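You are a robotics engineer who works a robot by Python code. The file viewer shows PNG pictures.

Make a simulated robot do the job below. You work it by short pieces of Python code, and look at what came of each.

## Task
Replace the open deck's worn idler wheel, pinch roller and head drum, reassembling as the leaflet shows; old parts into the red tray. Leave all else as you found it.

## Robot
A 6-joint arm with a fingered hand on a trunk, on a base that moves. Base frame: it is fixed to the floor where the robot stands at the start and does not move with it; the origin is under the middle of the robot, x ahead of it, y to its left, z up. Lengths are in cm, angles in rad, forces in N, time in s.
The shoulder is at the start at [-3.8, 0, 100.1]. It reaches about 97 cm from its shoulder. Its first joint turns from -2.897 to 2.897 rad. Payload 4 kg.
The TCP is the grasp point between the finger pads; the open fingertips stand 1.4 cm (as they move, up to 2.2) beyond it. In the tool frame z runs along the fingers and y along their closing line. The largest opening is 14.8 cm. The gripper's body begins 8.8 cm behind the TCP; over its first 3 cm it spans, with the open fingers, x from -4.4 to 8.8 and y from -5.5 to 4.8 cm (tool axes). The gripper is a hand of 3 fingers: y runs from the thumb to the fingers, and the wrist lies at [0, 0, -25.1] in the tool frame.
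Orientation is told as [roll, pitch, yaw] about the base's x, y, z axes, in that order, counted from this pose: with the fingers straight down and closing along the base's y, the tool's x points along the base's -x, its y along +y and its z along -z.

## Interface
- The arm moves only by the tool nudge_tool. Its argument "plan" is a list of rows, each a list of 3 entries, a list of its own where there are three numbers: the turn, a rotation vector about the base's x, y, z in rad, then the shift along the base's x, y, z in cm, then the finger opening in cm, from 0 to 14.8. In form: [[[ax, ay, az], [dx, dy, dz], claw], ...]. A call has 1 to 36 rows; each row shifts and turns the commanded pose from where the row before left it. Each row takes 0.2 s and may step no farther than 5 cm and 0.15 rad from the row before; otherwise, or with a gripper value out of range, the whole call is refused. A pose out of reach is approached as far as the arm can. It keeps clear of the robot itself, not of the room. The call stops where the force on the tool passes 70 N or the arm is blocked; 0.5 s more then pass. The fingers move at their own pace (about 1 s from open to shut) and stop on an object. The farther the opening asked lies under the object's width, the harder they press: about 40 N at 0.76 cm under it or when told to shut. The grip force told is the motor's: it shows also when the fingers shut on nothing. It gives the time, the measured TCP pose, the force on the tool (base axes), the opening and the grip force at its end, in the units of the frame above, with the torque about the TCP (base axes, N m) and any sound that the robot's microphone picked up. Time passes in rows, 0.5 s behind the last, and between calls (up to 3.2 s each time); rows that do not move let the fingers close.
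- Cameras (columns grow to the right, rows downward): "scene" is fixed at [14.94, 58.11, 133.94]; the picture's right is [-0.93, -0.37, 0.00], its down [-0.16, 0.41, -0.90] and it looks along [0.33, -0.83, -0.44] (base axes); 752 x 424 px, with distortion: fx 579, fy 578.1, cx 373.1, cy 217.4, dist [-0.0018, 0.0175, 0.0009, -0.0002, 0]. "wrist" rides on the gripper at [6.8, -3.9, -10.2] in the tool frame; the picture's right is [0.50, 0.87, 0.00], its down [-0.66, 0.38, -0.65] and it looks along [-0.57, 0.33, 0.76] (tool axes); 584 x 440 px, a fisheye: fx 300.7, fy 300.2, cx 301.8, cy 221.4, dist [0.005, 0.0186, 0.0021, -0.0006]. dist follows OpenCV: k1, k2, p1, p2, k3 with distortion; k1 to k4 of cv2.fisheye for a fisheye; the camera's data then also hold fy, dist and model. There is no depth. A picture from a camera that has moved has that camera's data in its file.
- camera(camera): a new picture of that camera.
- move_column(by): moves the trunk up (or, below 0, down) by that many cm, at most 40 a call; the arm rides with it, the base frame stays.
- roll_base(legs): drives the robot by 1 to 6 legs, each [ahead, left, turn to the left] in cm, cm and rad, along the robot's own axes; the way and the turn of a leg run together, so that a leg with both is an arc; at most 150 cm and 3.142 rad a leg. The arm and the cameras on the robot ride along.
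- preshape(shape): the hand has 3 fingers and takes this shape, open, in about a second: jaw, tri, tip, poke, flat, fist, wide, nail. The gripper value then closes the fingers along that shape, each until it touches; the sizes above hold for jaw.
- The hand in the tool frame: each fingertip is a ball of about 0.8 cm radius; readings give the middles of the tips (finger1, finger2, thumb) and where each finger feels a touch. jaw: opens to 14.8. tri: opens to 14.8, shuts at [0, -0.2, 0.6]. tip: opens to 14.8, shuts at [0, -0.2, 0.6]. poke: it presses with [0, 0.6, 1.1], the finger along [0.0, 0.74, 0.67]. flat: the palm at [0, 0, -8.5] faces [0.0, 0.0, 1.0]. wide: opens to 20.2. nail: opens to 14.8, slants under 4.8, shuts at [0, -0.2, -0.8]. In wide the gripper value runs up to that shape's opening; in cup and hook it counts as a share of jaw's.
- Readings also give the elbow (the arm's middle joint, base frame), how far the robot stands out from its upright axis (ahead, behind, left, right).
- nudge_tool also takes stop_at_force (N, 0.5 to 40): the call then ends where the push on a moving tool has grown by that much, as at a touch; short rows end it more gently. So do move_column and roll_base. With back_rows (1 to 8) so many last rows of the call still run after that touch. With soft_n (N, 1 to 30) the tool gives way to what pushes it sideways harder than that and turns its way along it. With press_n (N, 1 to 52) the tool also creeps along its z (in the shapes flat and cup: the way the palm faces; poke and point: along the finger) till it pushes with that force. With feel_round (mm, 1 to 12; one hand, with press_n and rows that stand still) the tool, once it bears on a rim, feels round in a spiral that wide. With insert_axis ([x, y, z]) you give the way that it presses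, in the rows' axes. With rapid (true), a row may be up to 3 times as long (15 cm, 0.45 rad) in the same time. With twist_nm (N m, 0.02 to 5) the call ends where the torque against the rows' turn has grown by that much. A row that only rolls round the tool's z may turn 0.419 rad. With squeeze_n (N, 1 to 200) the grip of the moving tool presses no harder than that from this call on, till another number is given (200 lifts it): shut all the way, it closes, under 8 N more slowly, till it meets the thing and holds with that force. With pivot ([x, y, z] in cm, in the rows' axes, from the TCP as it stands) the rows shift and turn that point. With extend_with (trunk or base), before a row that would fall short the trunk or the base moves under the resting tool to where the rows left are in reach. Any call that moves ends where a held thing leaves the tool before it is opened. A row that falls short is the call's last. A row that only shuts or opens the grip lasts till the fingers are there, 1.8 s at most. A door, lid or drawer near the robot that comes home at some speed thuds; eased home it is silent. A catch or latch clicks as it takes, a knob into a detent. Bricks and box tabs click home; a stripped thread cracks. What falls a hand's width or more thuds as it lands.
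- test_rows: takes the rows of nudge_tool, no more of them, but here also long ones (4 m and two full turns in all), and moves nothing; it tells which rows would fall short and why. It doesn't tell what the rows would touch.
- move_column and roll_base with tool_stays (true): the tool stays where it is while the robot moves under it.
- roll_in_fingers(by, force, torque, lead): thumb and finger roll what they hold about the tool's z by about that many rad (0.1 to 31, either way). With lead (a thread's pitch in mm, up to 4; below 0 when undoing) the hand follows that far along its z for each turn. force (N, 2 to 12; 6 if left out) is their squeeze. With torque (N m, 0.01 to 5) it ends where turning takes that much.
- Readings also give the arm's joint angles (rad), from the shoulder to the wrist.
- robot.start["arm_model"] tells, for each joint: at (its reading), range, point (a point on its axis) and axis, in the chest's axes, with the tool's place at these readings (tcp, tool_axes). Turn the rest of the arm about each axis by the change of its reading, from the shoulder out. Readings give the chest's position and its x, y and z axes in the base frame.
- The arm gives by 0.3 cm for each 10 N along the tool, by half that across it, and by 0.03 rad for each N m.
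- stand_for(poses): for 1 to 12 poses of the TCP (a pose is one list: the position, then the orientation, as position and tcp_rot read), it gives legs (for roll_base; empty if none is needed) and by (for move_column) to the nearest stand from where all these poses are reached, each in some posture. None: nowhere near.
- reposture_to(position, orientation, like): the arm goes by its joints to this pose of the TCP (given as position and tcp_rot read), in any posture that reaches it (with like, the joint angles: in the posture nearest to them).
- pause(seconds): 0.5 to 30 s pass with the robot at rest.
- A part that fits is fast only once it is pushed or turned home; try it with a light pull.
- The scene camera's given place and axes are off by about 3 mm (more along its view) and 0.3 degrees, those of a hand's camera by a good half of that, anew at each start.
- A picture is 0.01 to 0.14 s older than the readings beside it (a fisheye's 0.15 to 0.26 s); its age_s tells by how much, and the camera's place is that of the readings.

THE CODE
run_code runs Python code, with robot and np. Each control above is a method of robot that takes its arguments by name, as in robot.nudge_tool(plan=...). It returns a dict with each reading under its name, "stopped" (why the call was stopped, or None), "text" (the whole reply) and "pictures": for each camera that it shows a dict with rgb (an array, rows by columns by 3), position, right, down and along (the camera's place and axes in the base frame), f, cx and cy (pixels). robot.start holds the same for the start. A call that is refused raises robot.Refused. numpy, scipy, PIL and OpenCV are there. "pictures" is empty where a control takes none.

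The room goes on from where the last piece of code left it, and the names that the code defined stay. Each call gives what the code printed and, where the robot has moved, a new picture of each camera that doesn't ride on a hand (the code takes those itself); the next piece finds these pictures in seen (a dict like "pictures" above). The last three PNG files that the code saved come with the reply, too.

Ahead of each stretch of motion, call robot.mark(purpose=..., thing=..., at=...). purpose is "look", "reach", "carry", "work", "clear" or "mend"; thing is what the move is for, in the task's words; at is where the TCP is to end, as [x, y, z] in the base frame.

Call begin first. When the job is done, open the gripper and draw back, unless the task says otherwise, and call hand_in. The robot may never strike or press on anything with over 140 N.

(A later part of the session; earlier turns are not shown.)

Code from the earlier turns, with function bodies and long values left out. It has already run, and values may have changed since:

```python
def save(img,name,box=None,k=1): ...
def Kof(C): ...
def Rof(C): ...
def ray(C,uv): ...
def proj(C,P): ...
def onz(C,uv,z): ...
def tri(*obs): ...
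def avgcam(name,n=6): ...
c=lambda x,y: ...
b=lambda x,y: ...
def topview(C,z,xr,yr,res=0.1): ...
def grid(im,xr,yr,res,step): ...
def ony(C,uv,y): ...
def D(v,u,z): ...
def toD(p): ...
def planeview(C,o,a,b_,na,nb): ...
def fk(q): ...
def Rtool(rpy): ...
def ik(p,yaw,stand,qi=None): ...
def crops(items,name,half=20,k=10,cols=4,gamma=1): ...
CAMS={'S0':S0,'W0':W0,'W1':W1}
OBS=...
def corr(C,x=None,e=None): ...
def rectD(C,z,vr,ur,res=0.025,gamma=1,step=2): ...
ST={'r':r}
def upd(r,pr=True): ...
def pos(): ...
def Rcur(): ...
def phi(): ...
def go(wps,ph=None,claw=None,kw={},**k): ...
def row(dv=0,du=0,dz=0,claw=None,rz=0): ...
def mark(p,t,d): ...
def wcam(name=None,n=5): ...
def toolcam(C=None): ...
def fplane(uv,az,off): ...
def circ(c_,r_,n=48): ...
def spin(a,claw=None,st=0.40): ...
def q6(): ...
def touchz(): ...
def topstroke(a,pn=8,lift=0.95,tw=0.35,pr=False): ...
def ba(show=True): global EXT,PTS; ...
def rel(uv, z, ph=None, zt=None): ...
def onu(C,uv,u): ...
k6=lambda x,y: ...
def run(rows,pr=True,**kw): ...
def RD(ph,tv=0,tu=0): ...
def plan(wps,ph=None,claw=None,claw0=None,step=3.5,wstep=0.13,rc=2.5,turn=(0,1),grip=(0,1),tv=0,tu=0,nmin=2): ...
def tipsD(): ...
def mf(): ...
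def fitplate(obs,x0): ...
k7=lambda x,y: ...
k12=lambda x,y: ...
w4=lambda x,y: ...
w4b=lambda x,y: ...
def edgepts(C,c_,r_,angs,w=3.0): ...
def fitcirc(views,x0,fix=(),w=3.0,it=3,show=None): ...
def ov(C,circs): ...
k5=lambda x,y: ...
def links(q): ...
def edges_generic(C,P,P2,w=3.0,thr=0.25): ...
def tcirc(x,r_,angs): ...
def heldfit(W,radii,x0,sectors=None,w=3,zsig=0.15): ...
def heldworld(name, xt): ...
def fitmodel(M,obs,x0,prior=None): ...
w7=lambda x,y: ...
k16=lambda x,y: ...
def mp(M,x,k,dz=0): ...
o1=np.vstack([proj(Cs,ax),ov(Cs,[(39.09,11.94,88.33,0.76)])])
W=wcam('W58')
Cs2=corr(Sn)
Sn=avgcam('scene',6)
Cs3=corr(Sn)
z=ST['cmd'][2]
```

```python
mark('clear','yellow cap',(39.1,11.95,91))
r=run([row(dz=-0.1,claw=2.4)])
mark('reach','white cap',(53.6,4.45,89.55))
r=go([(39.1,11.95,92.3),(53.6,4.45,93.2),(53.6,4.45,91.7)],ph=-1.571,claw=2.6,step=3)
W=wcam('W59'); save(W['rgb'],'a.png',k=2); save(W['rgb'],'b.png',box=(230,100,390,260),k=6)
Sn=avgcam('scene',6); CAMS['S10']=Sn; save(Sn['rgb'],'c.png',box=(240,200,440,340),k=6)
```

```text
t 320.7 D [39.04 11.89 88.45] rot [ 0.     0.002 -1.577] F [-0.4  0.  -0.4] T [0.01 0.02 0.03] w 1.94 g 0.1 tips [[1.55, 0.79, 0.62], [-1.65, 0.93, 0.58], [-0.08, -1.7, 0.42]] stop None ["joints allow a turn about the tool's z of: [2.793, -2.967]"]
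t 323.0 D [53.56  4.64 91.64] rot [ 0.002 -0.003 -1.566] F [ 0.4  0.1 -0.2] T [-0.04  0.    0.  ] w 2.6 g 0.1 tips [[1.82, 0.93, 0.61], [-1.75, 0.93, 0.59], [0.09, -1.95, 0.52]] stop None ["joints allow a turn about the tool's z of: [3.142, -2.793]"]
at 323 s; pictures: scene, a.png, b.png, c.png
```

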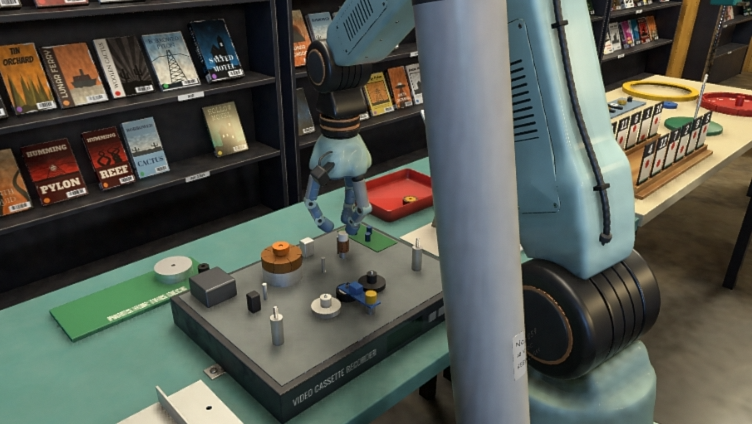

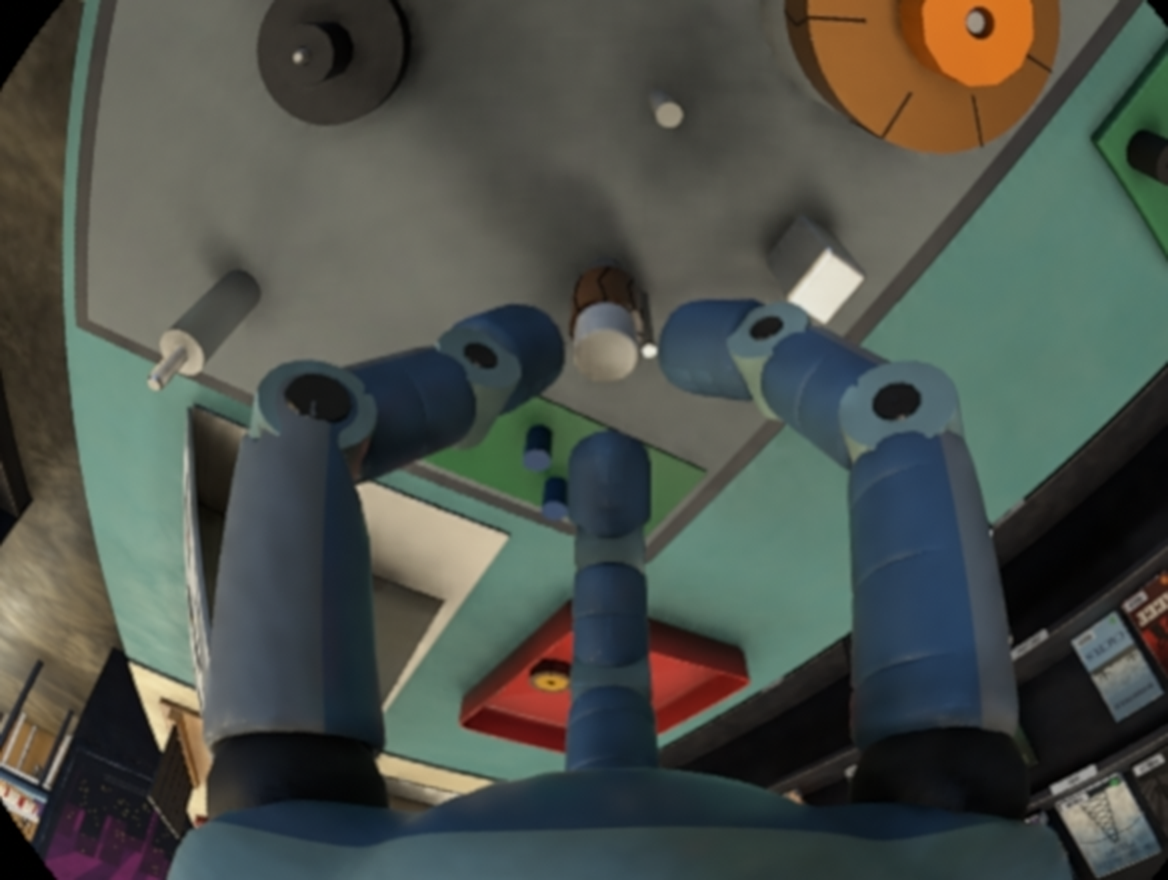

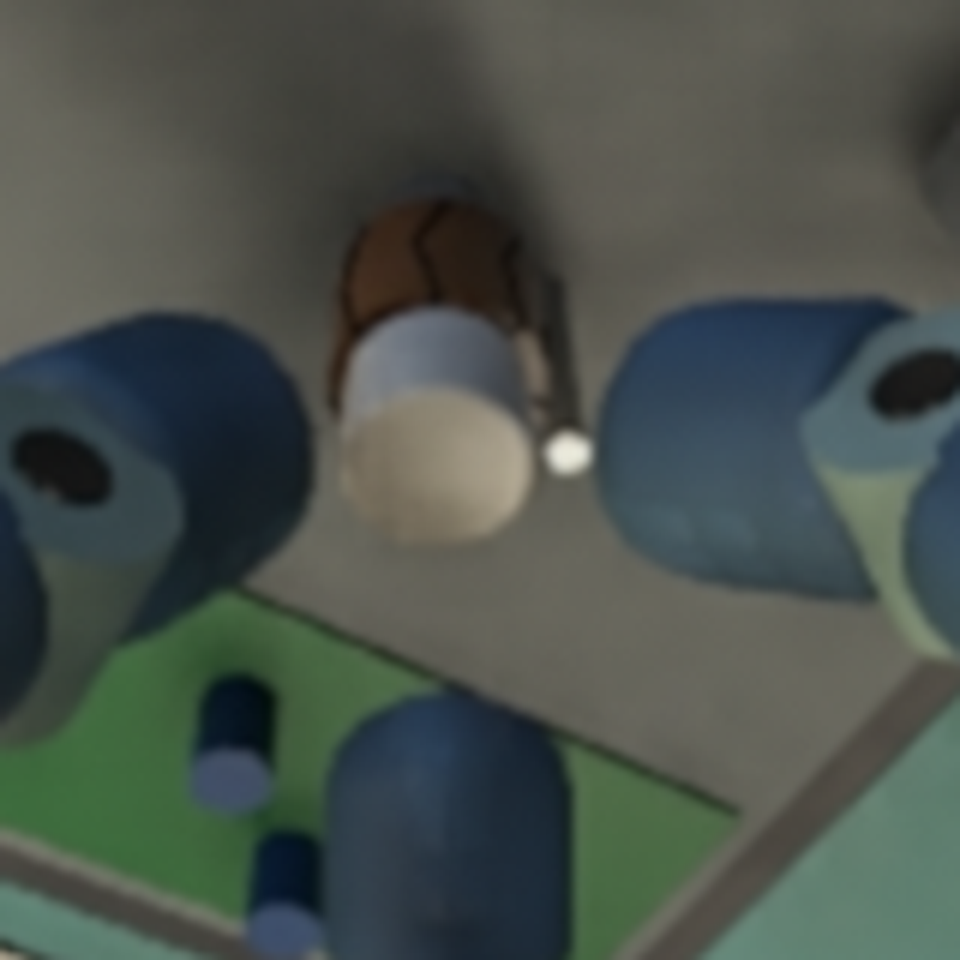

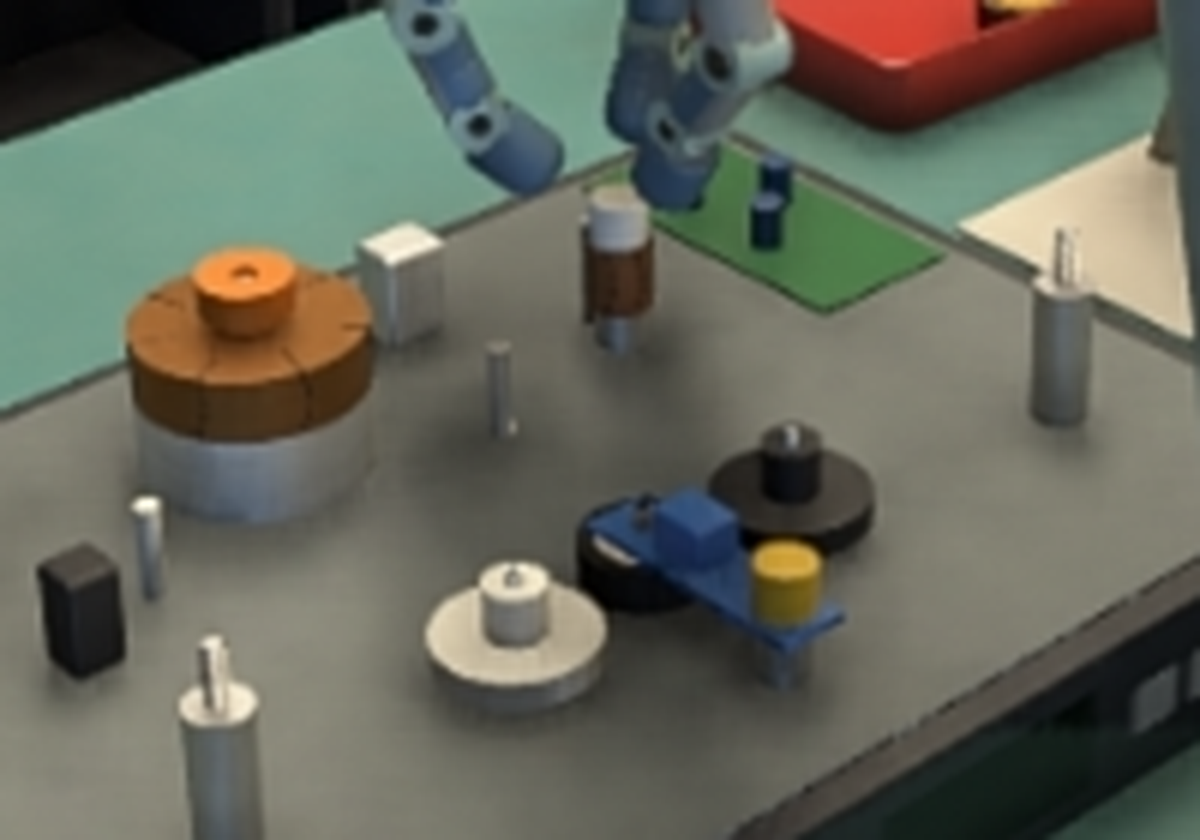

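```python
w6=lambda x,y:(230+x/6-.417,100+y/6-.417)
OBS['W59']={'wcap':w6(437,467),'pinR':b(669,114),'knob':b(978,22),'nutR':b(155,384),'capst':w6(568,453)}
ba(False)
print(toD(PTS['wcap']),heldworld('W59',[0,0,0]),ST['cmd'],rel(w6(437,467),89.48))
Cw=corr(W,e=EXT['W59'])
x=fitcirc([(Cw,(0,360))],[53.6,4.45,89.48,0.76],fix=(2,))
print('capst',[toD(onz(Cw,w6(568,453),z)).round(2) for z in (88,88.2,88.4)])
Cs=corr(Sn)
o2=ov(Cs,[(53.6,4.45,89.48,0.76),(53.6,4.45,88.1,0.9),(53.6,4.45,86.1,0.9)])
p=proj(Cs,D(53.6,4.45,87.8))[0]
p2=proj(Cs,D(70.5,21.7,82))[0]
crops([(Cs,p,'roller',o2),(Cs,p2,'new')],'a.png',half=20,k=18,cols=2,gamma=0.7)
```

```text
[53.571  4.477 89.512] [53.49   4.586 91.888] [53.591  4.497 91.685] [0.005 0.019]
circle [53.56  4.45 89.48  0.78] med res 0.2 55
capst [array([55.  ,  4.38, 88.  ]), array([54.93,  4.48, 88.2 ]), array([54.85,  4.58, 88.4 ])]
at 323 s; pictures: a.png
```

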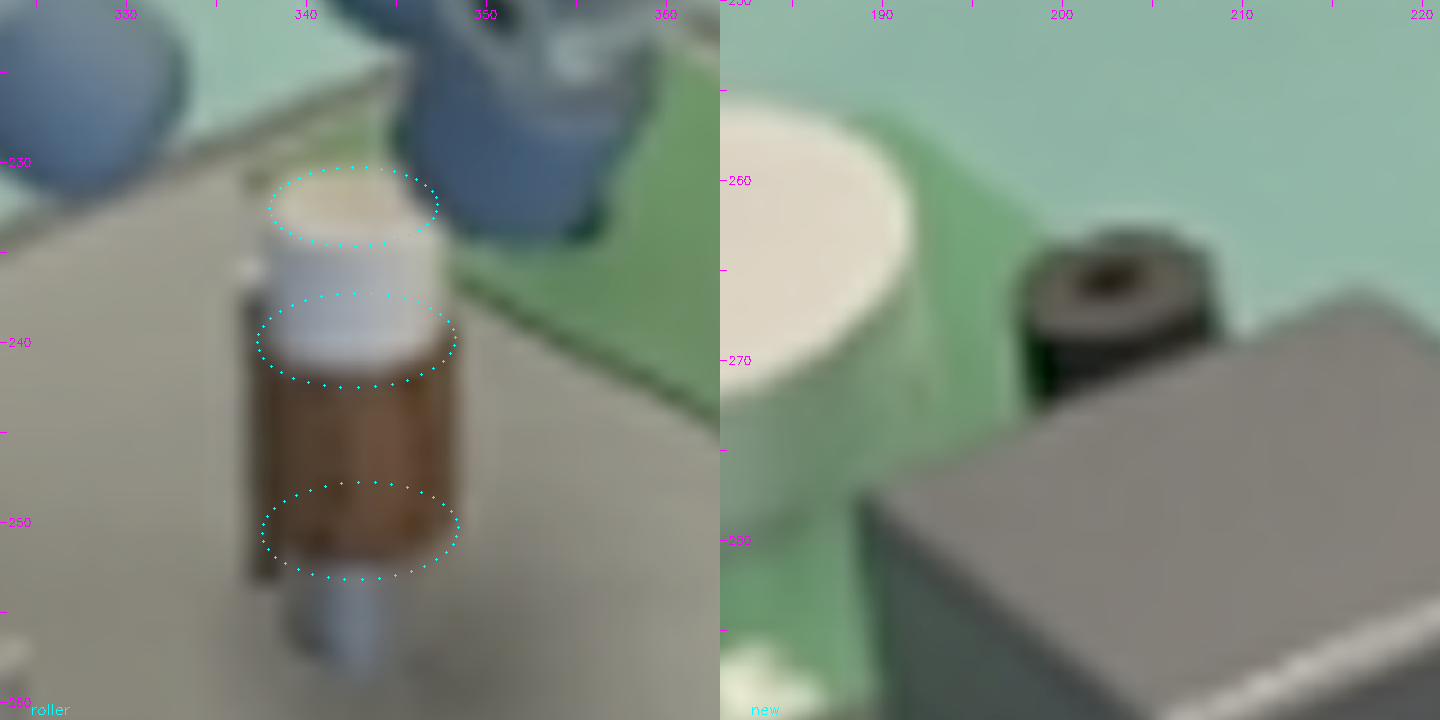

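```python
dz=89.55-ST['cmd'][2]
r=run([row(0.03,-0.04,dz*0.4),row(dz=dz*0.35),row(dz=dz*0.25)],stop_at_force=4)
W=wcam('W60'); save(W['rgb'],'b.png',box=(230,120,390,280),k=6)
x,o=heldfit(W,[0.77],[0,0,0.1,0,0])
if not r['stopped']:
    r=run([row(claw=0),row(),row()],squeeze_n=18); print(tipsD(),touchz())
    W=wcam('W61'); save(W['rgb'],'c.png',box=(230,120,390,280),k=6)
```

```text
t 324.2 D [53.76  4.57 89.61] rot [ 0.001 -0.002 -1.567] F [-0.3  0.4  1.5] T [ 0.   -0.01 -0.03] w 2.6 g 0.0 tips [[1.82, 0.93, 0.61], [-1.75, 0.93, 0.59], [0.09, -1.95, 0.52]] stop None ["joints allow a turn about the tool's z of: [3.142, -2.793]"]
held [-0.346  0.193  0.606 -0.039 -0.041] med 0.19 68
t 326.0 D [53.75  4.57 89.61] rot [ 0.001 -0.002 -1.567] F [ 0.2 -0.1  0.1] T [-0.02  0.01  0.  ] w 2.66 g 0.1 tips [[1.81, 1.06, 0.54], [-1.77, 1.09, 0.56], [-0.03, -2.13, 0.62]] stop None ['mean force: [-0.18, 0.0, 0.14]', "joints allow a turn about the tool's z of: [3.142, -2.793]"]
[[54.8   6.38 89.07]
 [54.85  2.8  89.05]
 [51.62  4.53 88.99]] None
at 326 s; pictures: scene, b.png, c.png
```

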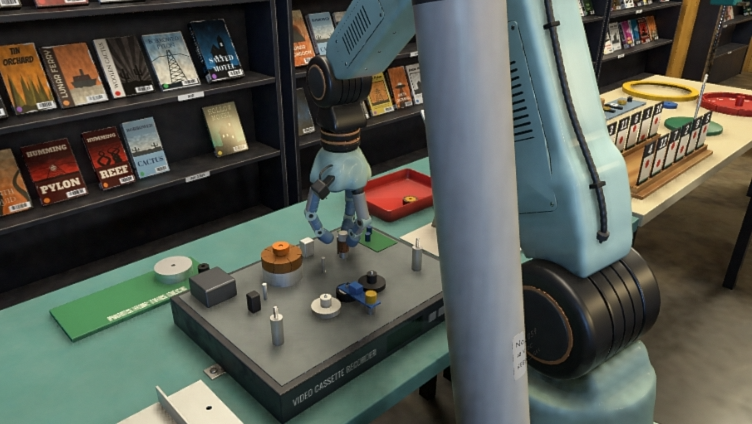

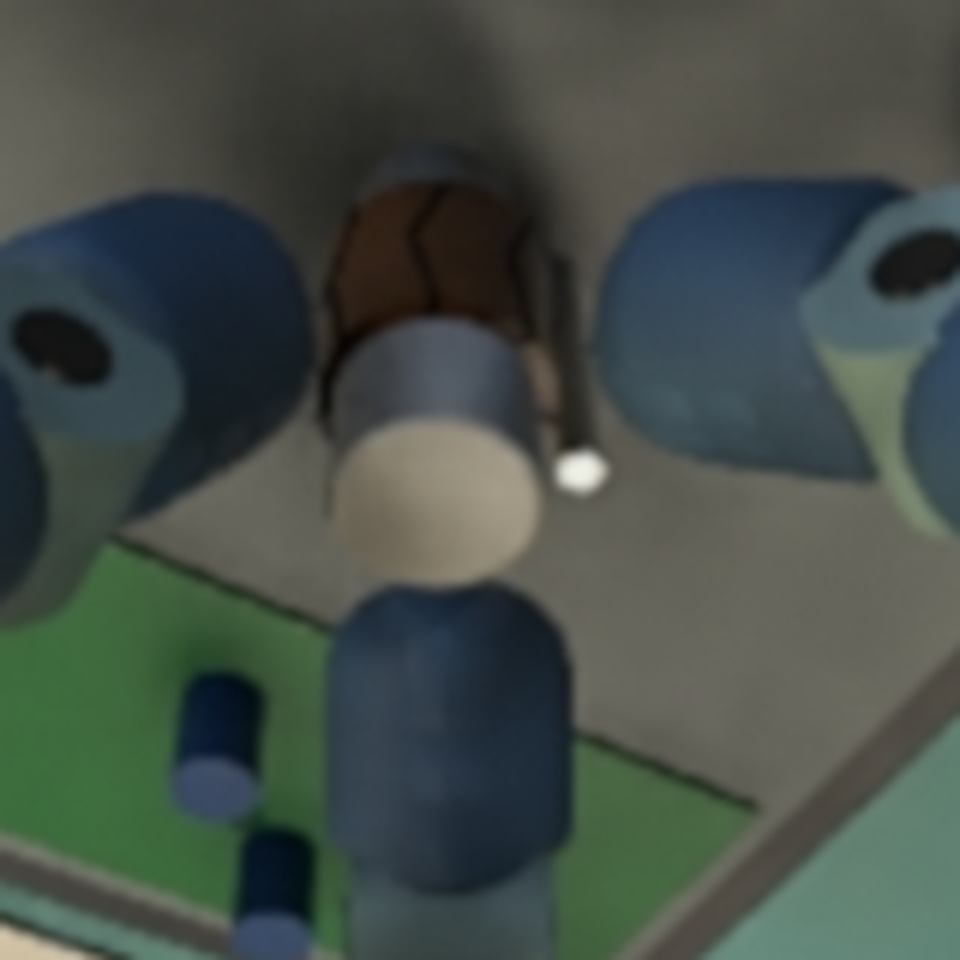

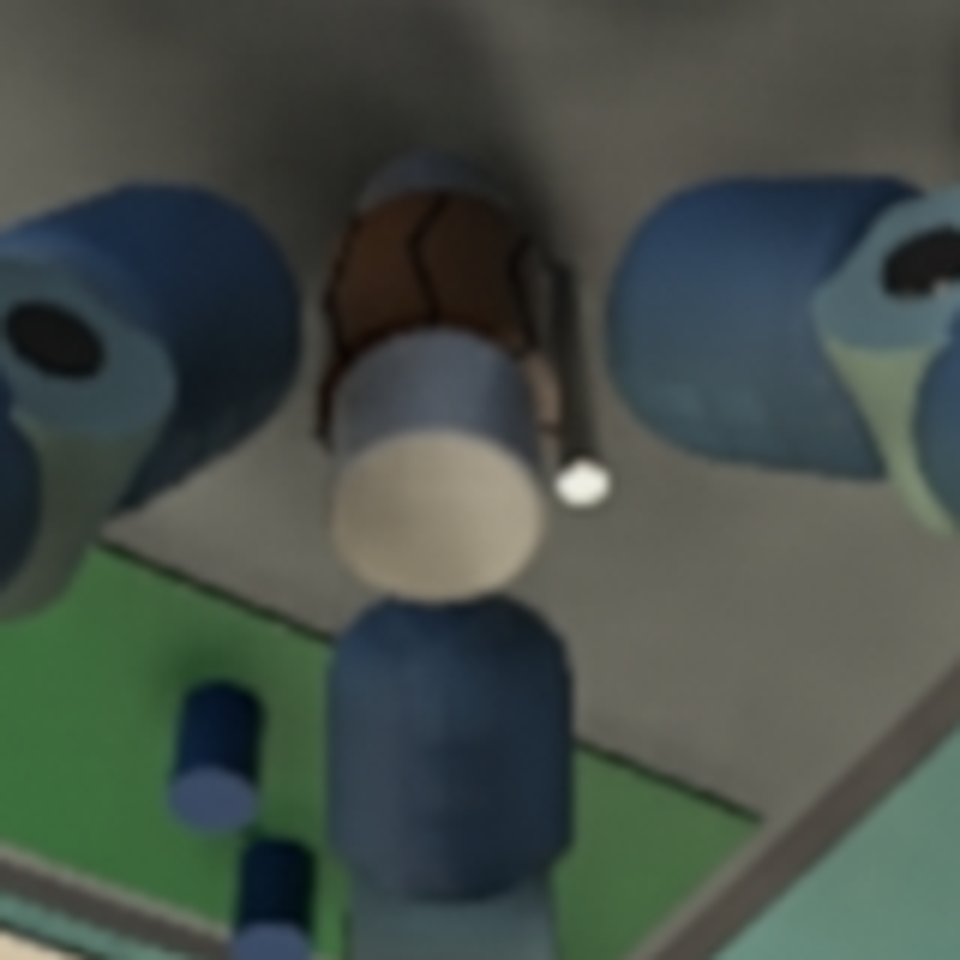

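```python
r=run([row(claw=0)],squeeze_n=18); print(tipsD(),touchz())
mark('work','white cap',(53.6,4.5,91.8))
if r['grip_width']>0.9 and r['grasp_force']>8:
    r=run([row(dz=0.3),row(dz=0.4),row(dz=0.5),row(dz=0.6),row(dz=0.5)],stop_at_force=30)
    print(tipsD(),touchz())
W=wcam('W62'); save(W['rgb'],'c.png',box=(230,100,390,260),k=6)
```

```text
t 327.4 D [53.66  4.48 89.48] rot [ 0.001 -0.002 -1.567] F [-1.7  1.  -0.1] T [-0.04 -0.01 -0.03] w 1.09 g 12.1 tips [[0.98, 0.56, 0.45], [-1.19, 0.67, 0.64], [-0.06, -1.31, 0.58]] stop None ['mean force: [-0.56, 0.57, 0.2]', 'touch: [[0.49, 0.28, 0.5], [-0.81, 0.49, 0.49], [-0.2, -0.85, 0.42]]', "joints allow a turn about the tool's z of: [3.142, -2.793]"]
[[54.21  5.46 89.03]
 [54.33  3.29 88.84]
 [52.35  4.42 88.9 ]] [88.98 88.99 89.06]
t 328.9 D [53.71  4.46 91.79] rot [ 0.003 -0.002 -1.567] F [-0.   0.1  0. ] T [0.   0.01 0.02] w 0.98 g 14.2 tips [[0.9, 0.5, 0.52], [-1.19, 0.67, 0.64], [0.04, -1.19, 0.57]] stop None ['touch: [[0.4, 0.4, 0.52], [-0.79, 0.49, 0.48], [-0.22, -0.62, 0.54]]', "joints allow a turn about the tool's z of: [3.142, -2.793]", 'heard: pop']
[[54.21  5.36 91.27]
 [54.38  3.27 91.15]
 [52.52  4.5  91.22]] [91.27 91.31 91.25]
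at 329 s; pictures: scene, c.png
```

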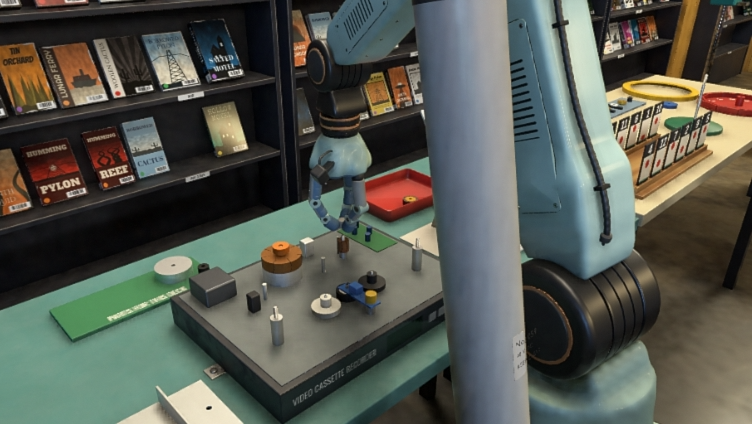

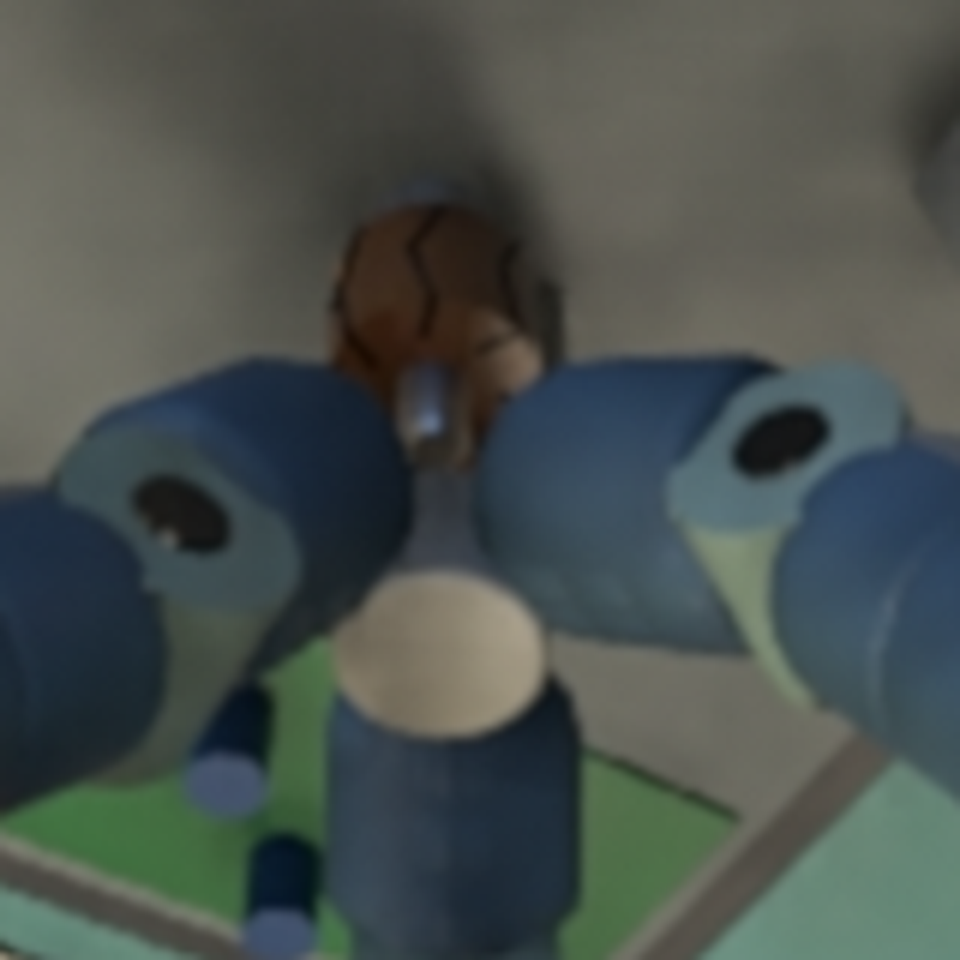

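```python
x,o=heldfit(W,[0.78],[0,0.05,-0.1,0,0])
print('caps',toD(onz(corr(W),w6(228,783),86.7)).round(1),toD(onz(corr(W),w6(278,930),86.7)).round(1))
mark('carry','white cap',(48.3,2.4,86.3))
r=go([(48.3,2.4,91.9),(48.3,2.4,87.3)],ph=-1.571,step=2.2,rc=2.2,kw=dict(squeeze_n=12))
r=run([row(dz=-0.3) for _ in range(5)],stop_at_force=2.5)
print(tipsD(),touchz())
W=wcam('W63'); save(W['rgb'],'c.png',k=2)
x,o=heldfit(W,[0.78],[0,0.05,-0.1,0,0])
```

```text
held [-0.306  0.19   0.17  -0.042  0.035] med 0.13 68
caps [54.7 -2.2 86.7] [56.4 -4.1 86.7]
t 330.7 D [48.26  2.35 87.3 ] rot [ 0.001 -0.002 -1.567] F [-1.   0.3 -0.4] T [ 0.03  0.   -0.03] w 0.99 g 11.7 tips [[0.99, 0.57, 0.54], [-1.34, 0.67, 0.58], [0.04, -1.19, 0.57]] stop None ['touch: [[0.37, 0.37, 0.56], [-0.72, 0.52, 0.62], [-0.15, -0.65, 0.52]]', "joints allow a turn about the tool's z of: [3.142, -2.618]"]
t 332.1 D [48.19  2.2  86.53] rot [ 0.001 -0.002 -1.567] F [-0.   0.3  0.1] T [ 0.01 -0.    0.01] w 1.02 g 11.9 tips [[0.99, 0.57, 0.54], [-1.34, 0.67, 0.58], [0.04, -1.19, 0.57]] stop stopped in row 5: the force on the tool changed by as much as was asked; the commanded pose now lies on the row's line, as far along as the tool got ['touch: [[0.34, 0.38, 0.49], [-0.84, 0.57, 0.43], [-0.2, -0.81, 0.59]]', "joints allow a turn about the tool's z of: [3.142, -2.618]", "stopped in row 5: the force on the tool changed by as much as was asked; the commanded pose now lies on the row's line, as far along as the tool got"]
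[[48.75  3.2  85.99]
 [48.86  0.87 85.95]
 [47.    2.24 85.96]] [86.04 86.1  85.94]
held [-0.253  0.168  0.062 -0.031  0.035] med 0.11 70
at 332 s; pictures: scene, c.png
```

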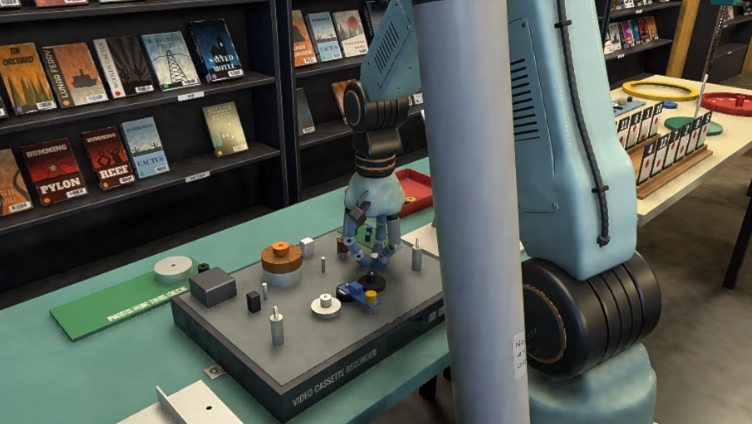

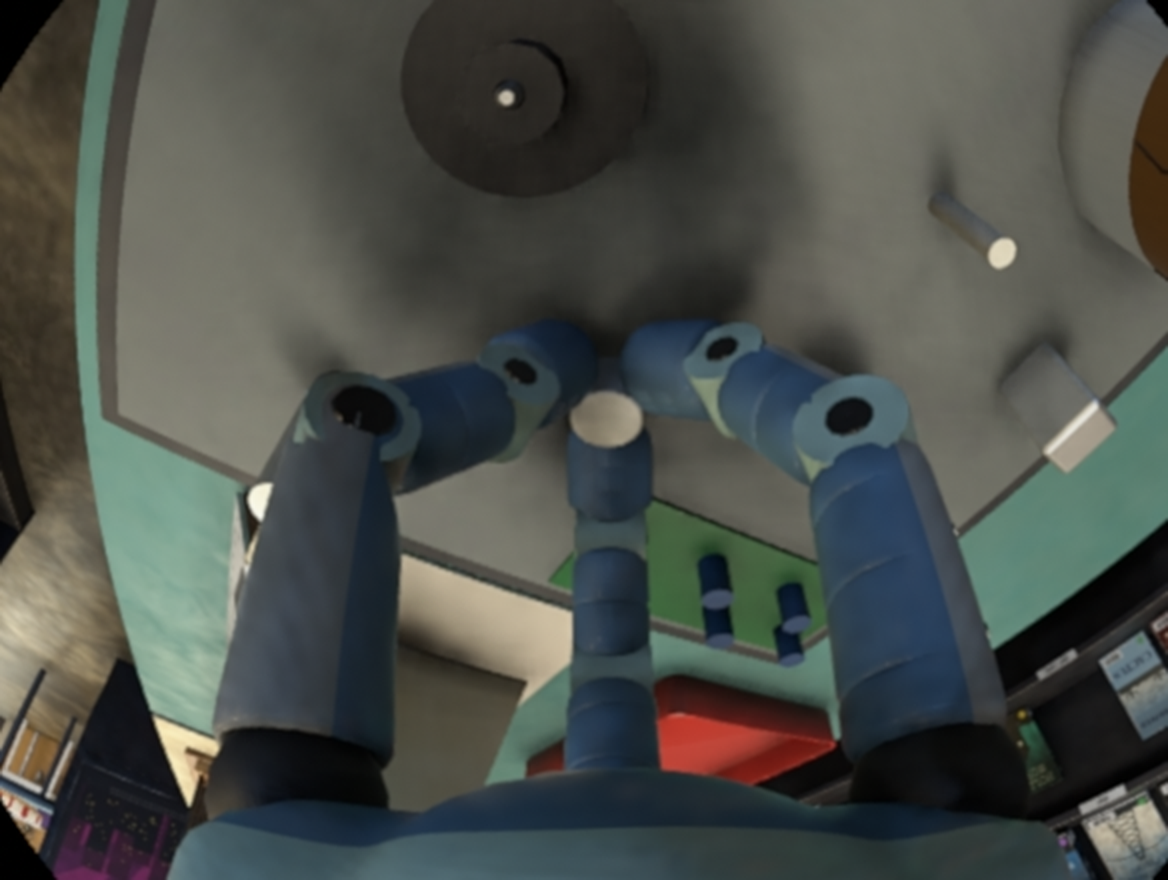

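```python
mark('clear','white cap',(48.3,2.4,89))
r=run([row(claw=2.4)])
mark('reach','old pinch roller',(53.6,4.45,88.15))
c=ST['cmd']
r=go([(c[0],c[1],91.6),(53.62,4.46,91.9),(53.62,4.46,90.9)],ph=-1.571,claw=2.9,step=2.2,rc=2.0,grip=(0.3,0.8))
W=wcam('W64'); save(W['rgb'],'a.png',k=2); save(W['rgb'],'b.png',box=(230,100,390,260),k=6)
Sn=avgcam('scene',6); CAMS['S11']=Sn; save(Sn['rgb'],'c.png',box=(310,210,400,290),k=11)
```

```text
t 333.4 D [48.19  2.2  86.53] rot [ 0.001 -0.002 -1.567] F [-0.1  0.5  0.1] T [-0.    0.01  0.03] w 2.48 g 0.2 tips [[1.57, 0.94, 0.56], [-1.61, 0.88, 0.47], [-0.05, -1.85, 0.48]] stop None ['mean force: [0.15, 0.18, 1.0]', "joints allow a turn about the tool's z of: [3.142, -2.618]"]
t 335.5 D [53.61  4.6  90.77] rot [-0.003  0.005 -1.573] F [0.5 1.3 0.4] T [ 0.   -0.01  0.02] w 2.86 g 0.1 tips [[1.9, 1.08, 0.68], [-1.99, 1.12, 0.65], [-0.01, -2.19, 0.61]] stop None ["joints allow a turn about the tool's z of: [3.142, -2.793]"]
at 336 s; pictures: scene, a.png, b.png, c.png
```

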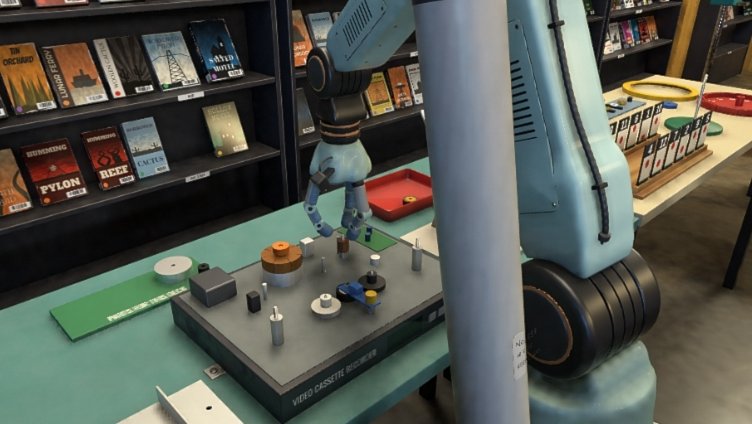

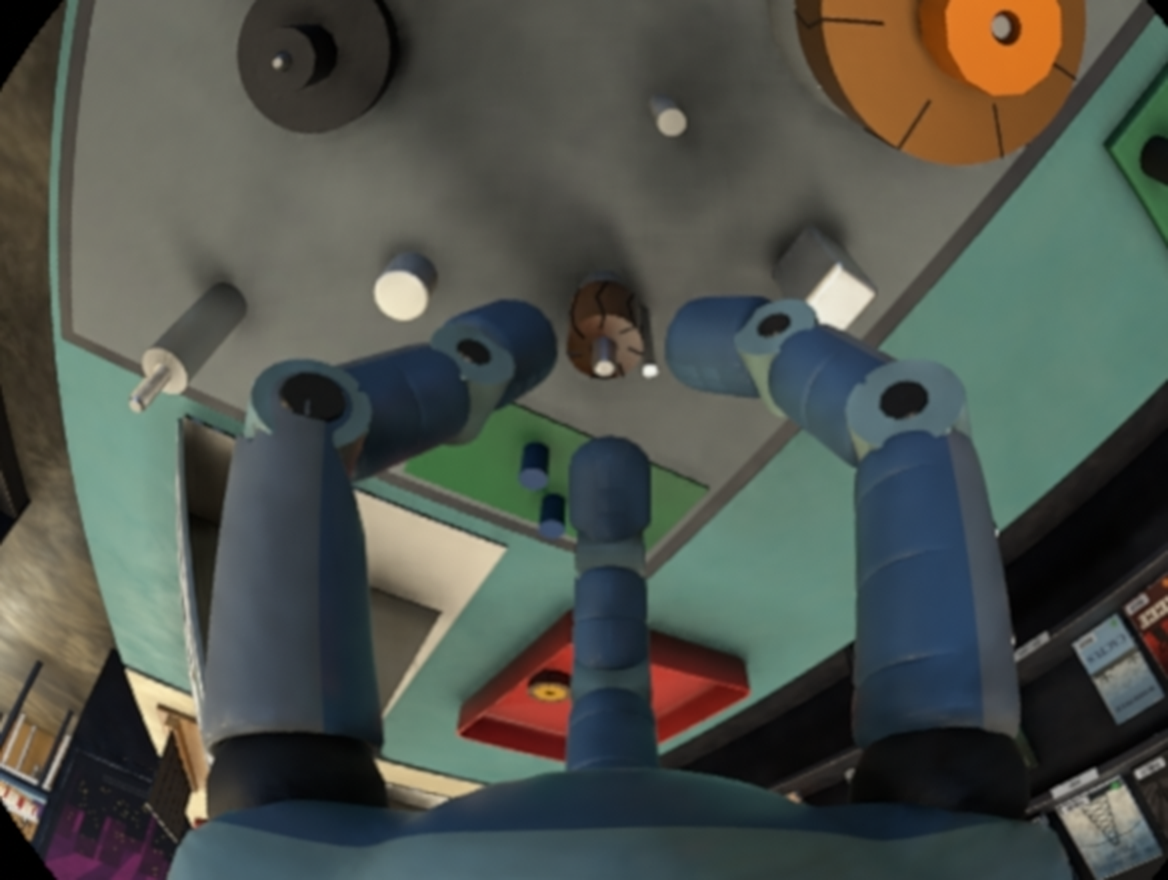

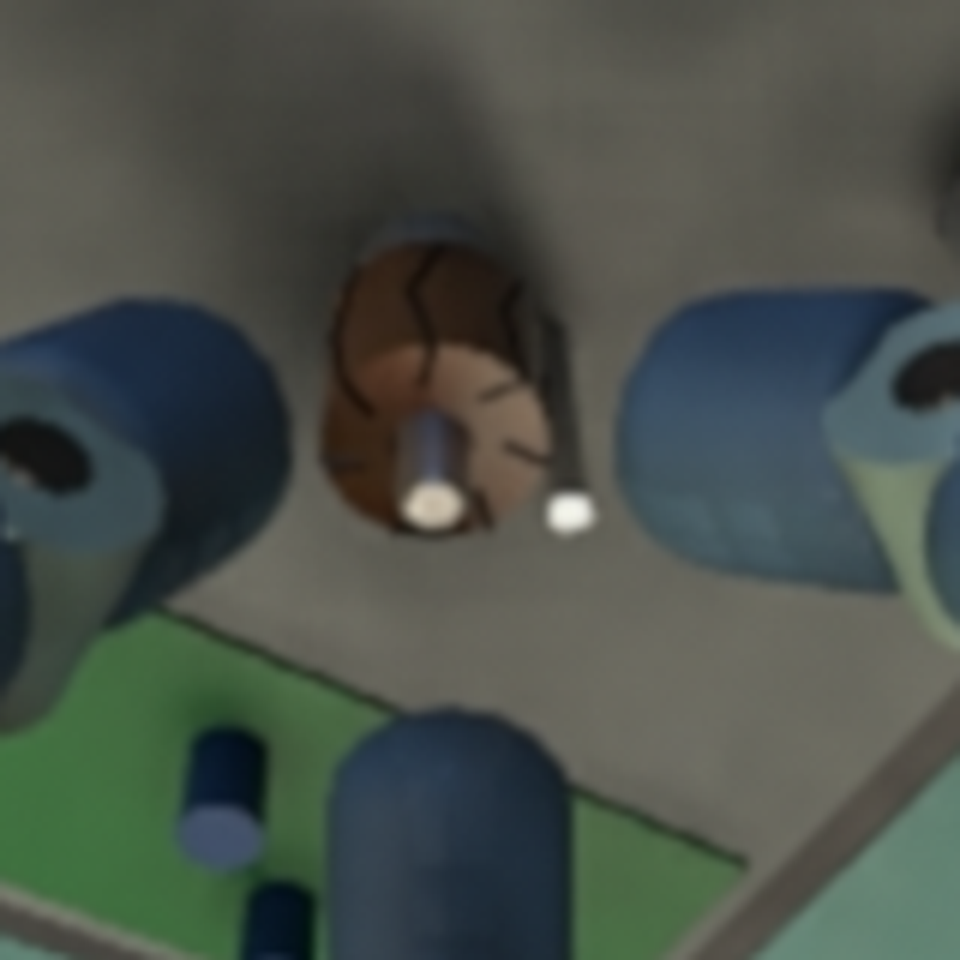

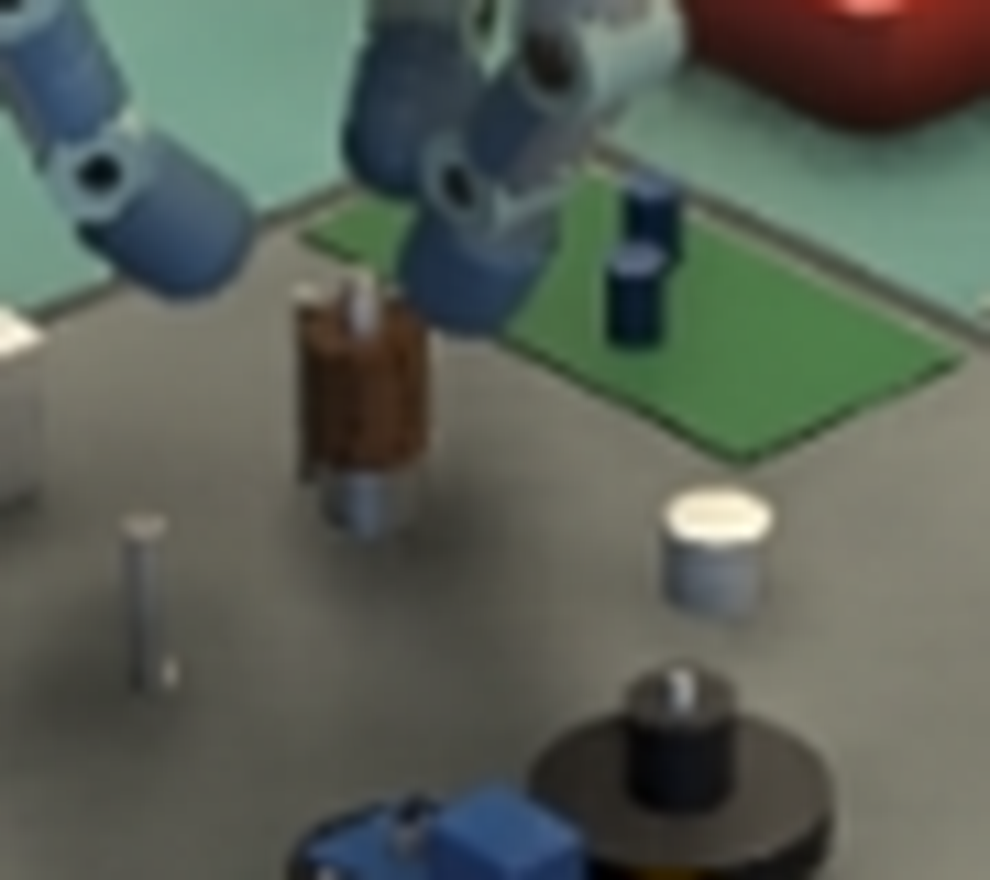

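```python
s11=lambda x,y:(310+x/11-.455,210+y/11-.455)
OBS['W64']={'rpost':w6(432,506),'pinR':b(671,121),'knob':b(1004,28),'nutR':b(137,405),'capst':w6(571,513),'hubR':b(280,62),'wcapP':b(402,294)}
OBS['S11']={'rpost':s11(361,276),'wcapP':s11(719,516),'capst':s11(305,294),'hubR':s11(681,677),'pinR':s11(144,525)}
OBS['W63']={'hubR':b(506,97),'pinR':b(1002,252)}
OBS['W59']['hubR']=b(298,57)
ba()
print(heldworld('W64',[0,0,0]),ST['cmd'])
Cw=corr(W,e=EXT['W64'])
x=fitcirc([(Cw,(0,360))],[53.6,4.45,88.1,0.95],fix=())
```

```text
S0 0.24 nutL; W0 0.24 ndrum; W1 0.26 wcap; W2 0.61 wcap; W3 0.01 nutL; W5 0.05 nutL; W8 0.03 nutR; W9 0.06 nutR; W10 0.07 nutR; W12 0.1 knob; W23 0.3 hubL; S3 0.47 ycap; W28 0.38 blk; S4 0.07 ycapP; W24 0.48 hubL; W27 0.07 ycapP; W35 0.54 boss; W36 0.38 ipin; S6 0.24 boss; W40 0.06 nidler; W43 0.28 pinR; W48 0.49 boss; W50 0.09 hubL; W52 0.53 wcap; W53 0.34 knob; W59 0.35 pinR; W64 0.34 knob; S11 0.36 rpost; W63 0.05 pinR; 
 {'s': array([ 0.004, -0.093,  0.507,  0.001,  0.004,  0.008]), 'w': array([-0.056, -0.038, -0.04 ,  0.001,  0.002, -0.   ])}
blk [42.14 11.99 88.22]; boss [39.11 11.94 86.58]; capst [54.88  4.52 88.31]; holeL [43.54 16.44 89.26]; holeR [43.55  7.47 89.27]; hubL [43.54 16.45 87.82]; hubR [43.59  7.48 87.89]; ipin [44.08 11.97 87.43]; knob [55.34 15.48 90.61]; ndrum [74.31 24.75 82.63]; nidler [75.59 32.76 82.  ]; nutL [42.52 25.42 90.66]; nutR [42.61 -1.52 90.67]; pinR [52.02 10.   87.7 ]; ppin [39.1  11.93 87.79]; rpost [53.54  4.48 89.15]; wcap [53.57  4.47 89.54]; wcapP [48.28  2.26 86.33]; ycap [39.07 12.04 88.35]; ycapP [38.75 20.36 86.3 ]; 
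[53.508  4.595 90.958] [53.619  4.494 90.868]
circle [51.11  8.74 96.21  0.36] med res 0.1 51
at 336 s; pictures: none, as the robot has not moved
```

```python
dz=88.1-ST['cmd'][2]
r=run([row(0.02,-0.08,dz*0.35),row(dz=dz*0.3),row(dz=dz*0.2),row(dz=dz*0.15)],stop_at_force=4)
W=wcam('W65'); save(W['rgb'],'a.png',box=(230,120,390,280),k=6)
if not r['stopped']:
    r=run([row(claw=0)],squeeze_n=10); print(tipsD(),touchz())
    W=wcam('W66'); save(W['rgb'],'b.png',box=(230,120,390,280),k=6)
    if r['grip_width']>1.2:
        mark('carry','old pinch roller',(53.6,4.45,92))
        r=run([row(dz=0.5),row(dz=0.7),row(dz=0.9),row(dz=1.0),row(dz=0.9)],stop_at_force=8)
        W=wcam('W67'); save(W['rgb'],'c.png',box=(230,100,390,260),k=6)
```

```text
t 337.1 D [53.73  4.47 88.06] rot [-0.003  0.005 -1.573] F [-0.9  0.5  0.1] T [-0.   -0.01 -0.01] w 2.86 g 0.1 tips [[1.9, 1.08, 0.68], [-1.99, 1.12, 0.65], [-0.01, -2.19, 0.61]] stop None ["joints allow a turn about the tool's z of: [3.142, -2.793]"]
t 338.2 D [53.68  4.45 88.09] rot [-0.003  0.005 -1.573] F [-0.7 -1.5 -0.5] T [ 0.04 -0.01  0.01] w 1.32 g 7.2 tips [[1.37, 0.75, 0.67], [-1.27, 0.75, 0.61], [0.03, -1.5, 0.52]] stop None ['mean force: [-0.14, 0.0, 0.52]', 'touch: [[0.71, 0.47, 0.57], [-0.87, 0.54, 0.53], [-0.03, -0.87, 0.57]]', "joints allow a turn about the tool's z of: [3.142, -2.793]"]
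[[54.43  5.82 87.42]
 [54.43  3.18 87.47]
 [52.18  4.49 87.57]] [87.52 87.55 87.52]
t 340.2 D [53.46  4.37 92.18] rot [-0.001  0.005 -1.573] F [ 0.1  0.5 -0.1] T [-0.01 -0.02 -0.02] w 1.29 g 6.9 tips [[1.37, 0.75, 0.67], [-1.29, 0.65, 0.66], [0.03, -1.5, 0.52]] stop None ['touch: [[0.64, 0.47, 0.55], [-0.8, 0.43, 0.6], [0.03, -0.88, 0.63]]', "joints allow a turn about the tool's z of: [3.142, -2.793]"]
at 340 s; pictures: scene, a.png, b.png, c.png
```

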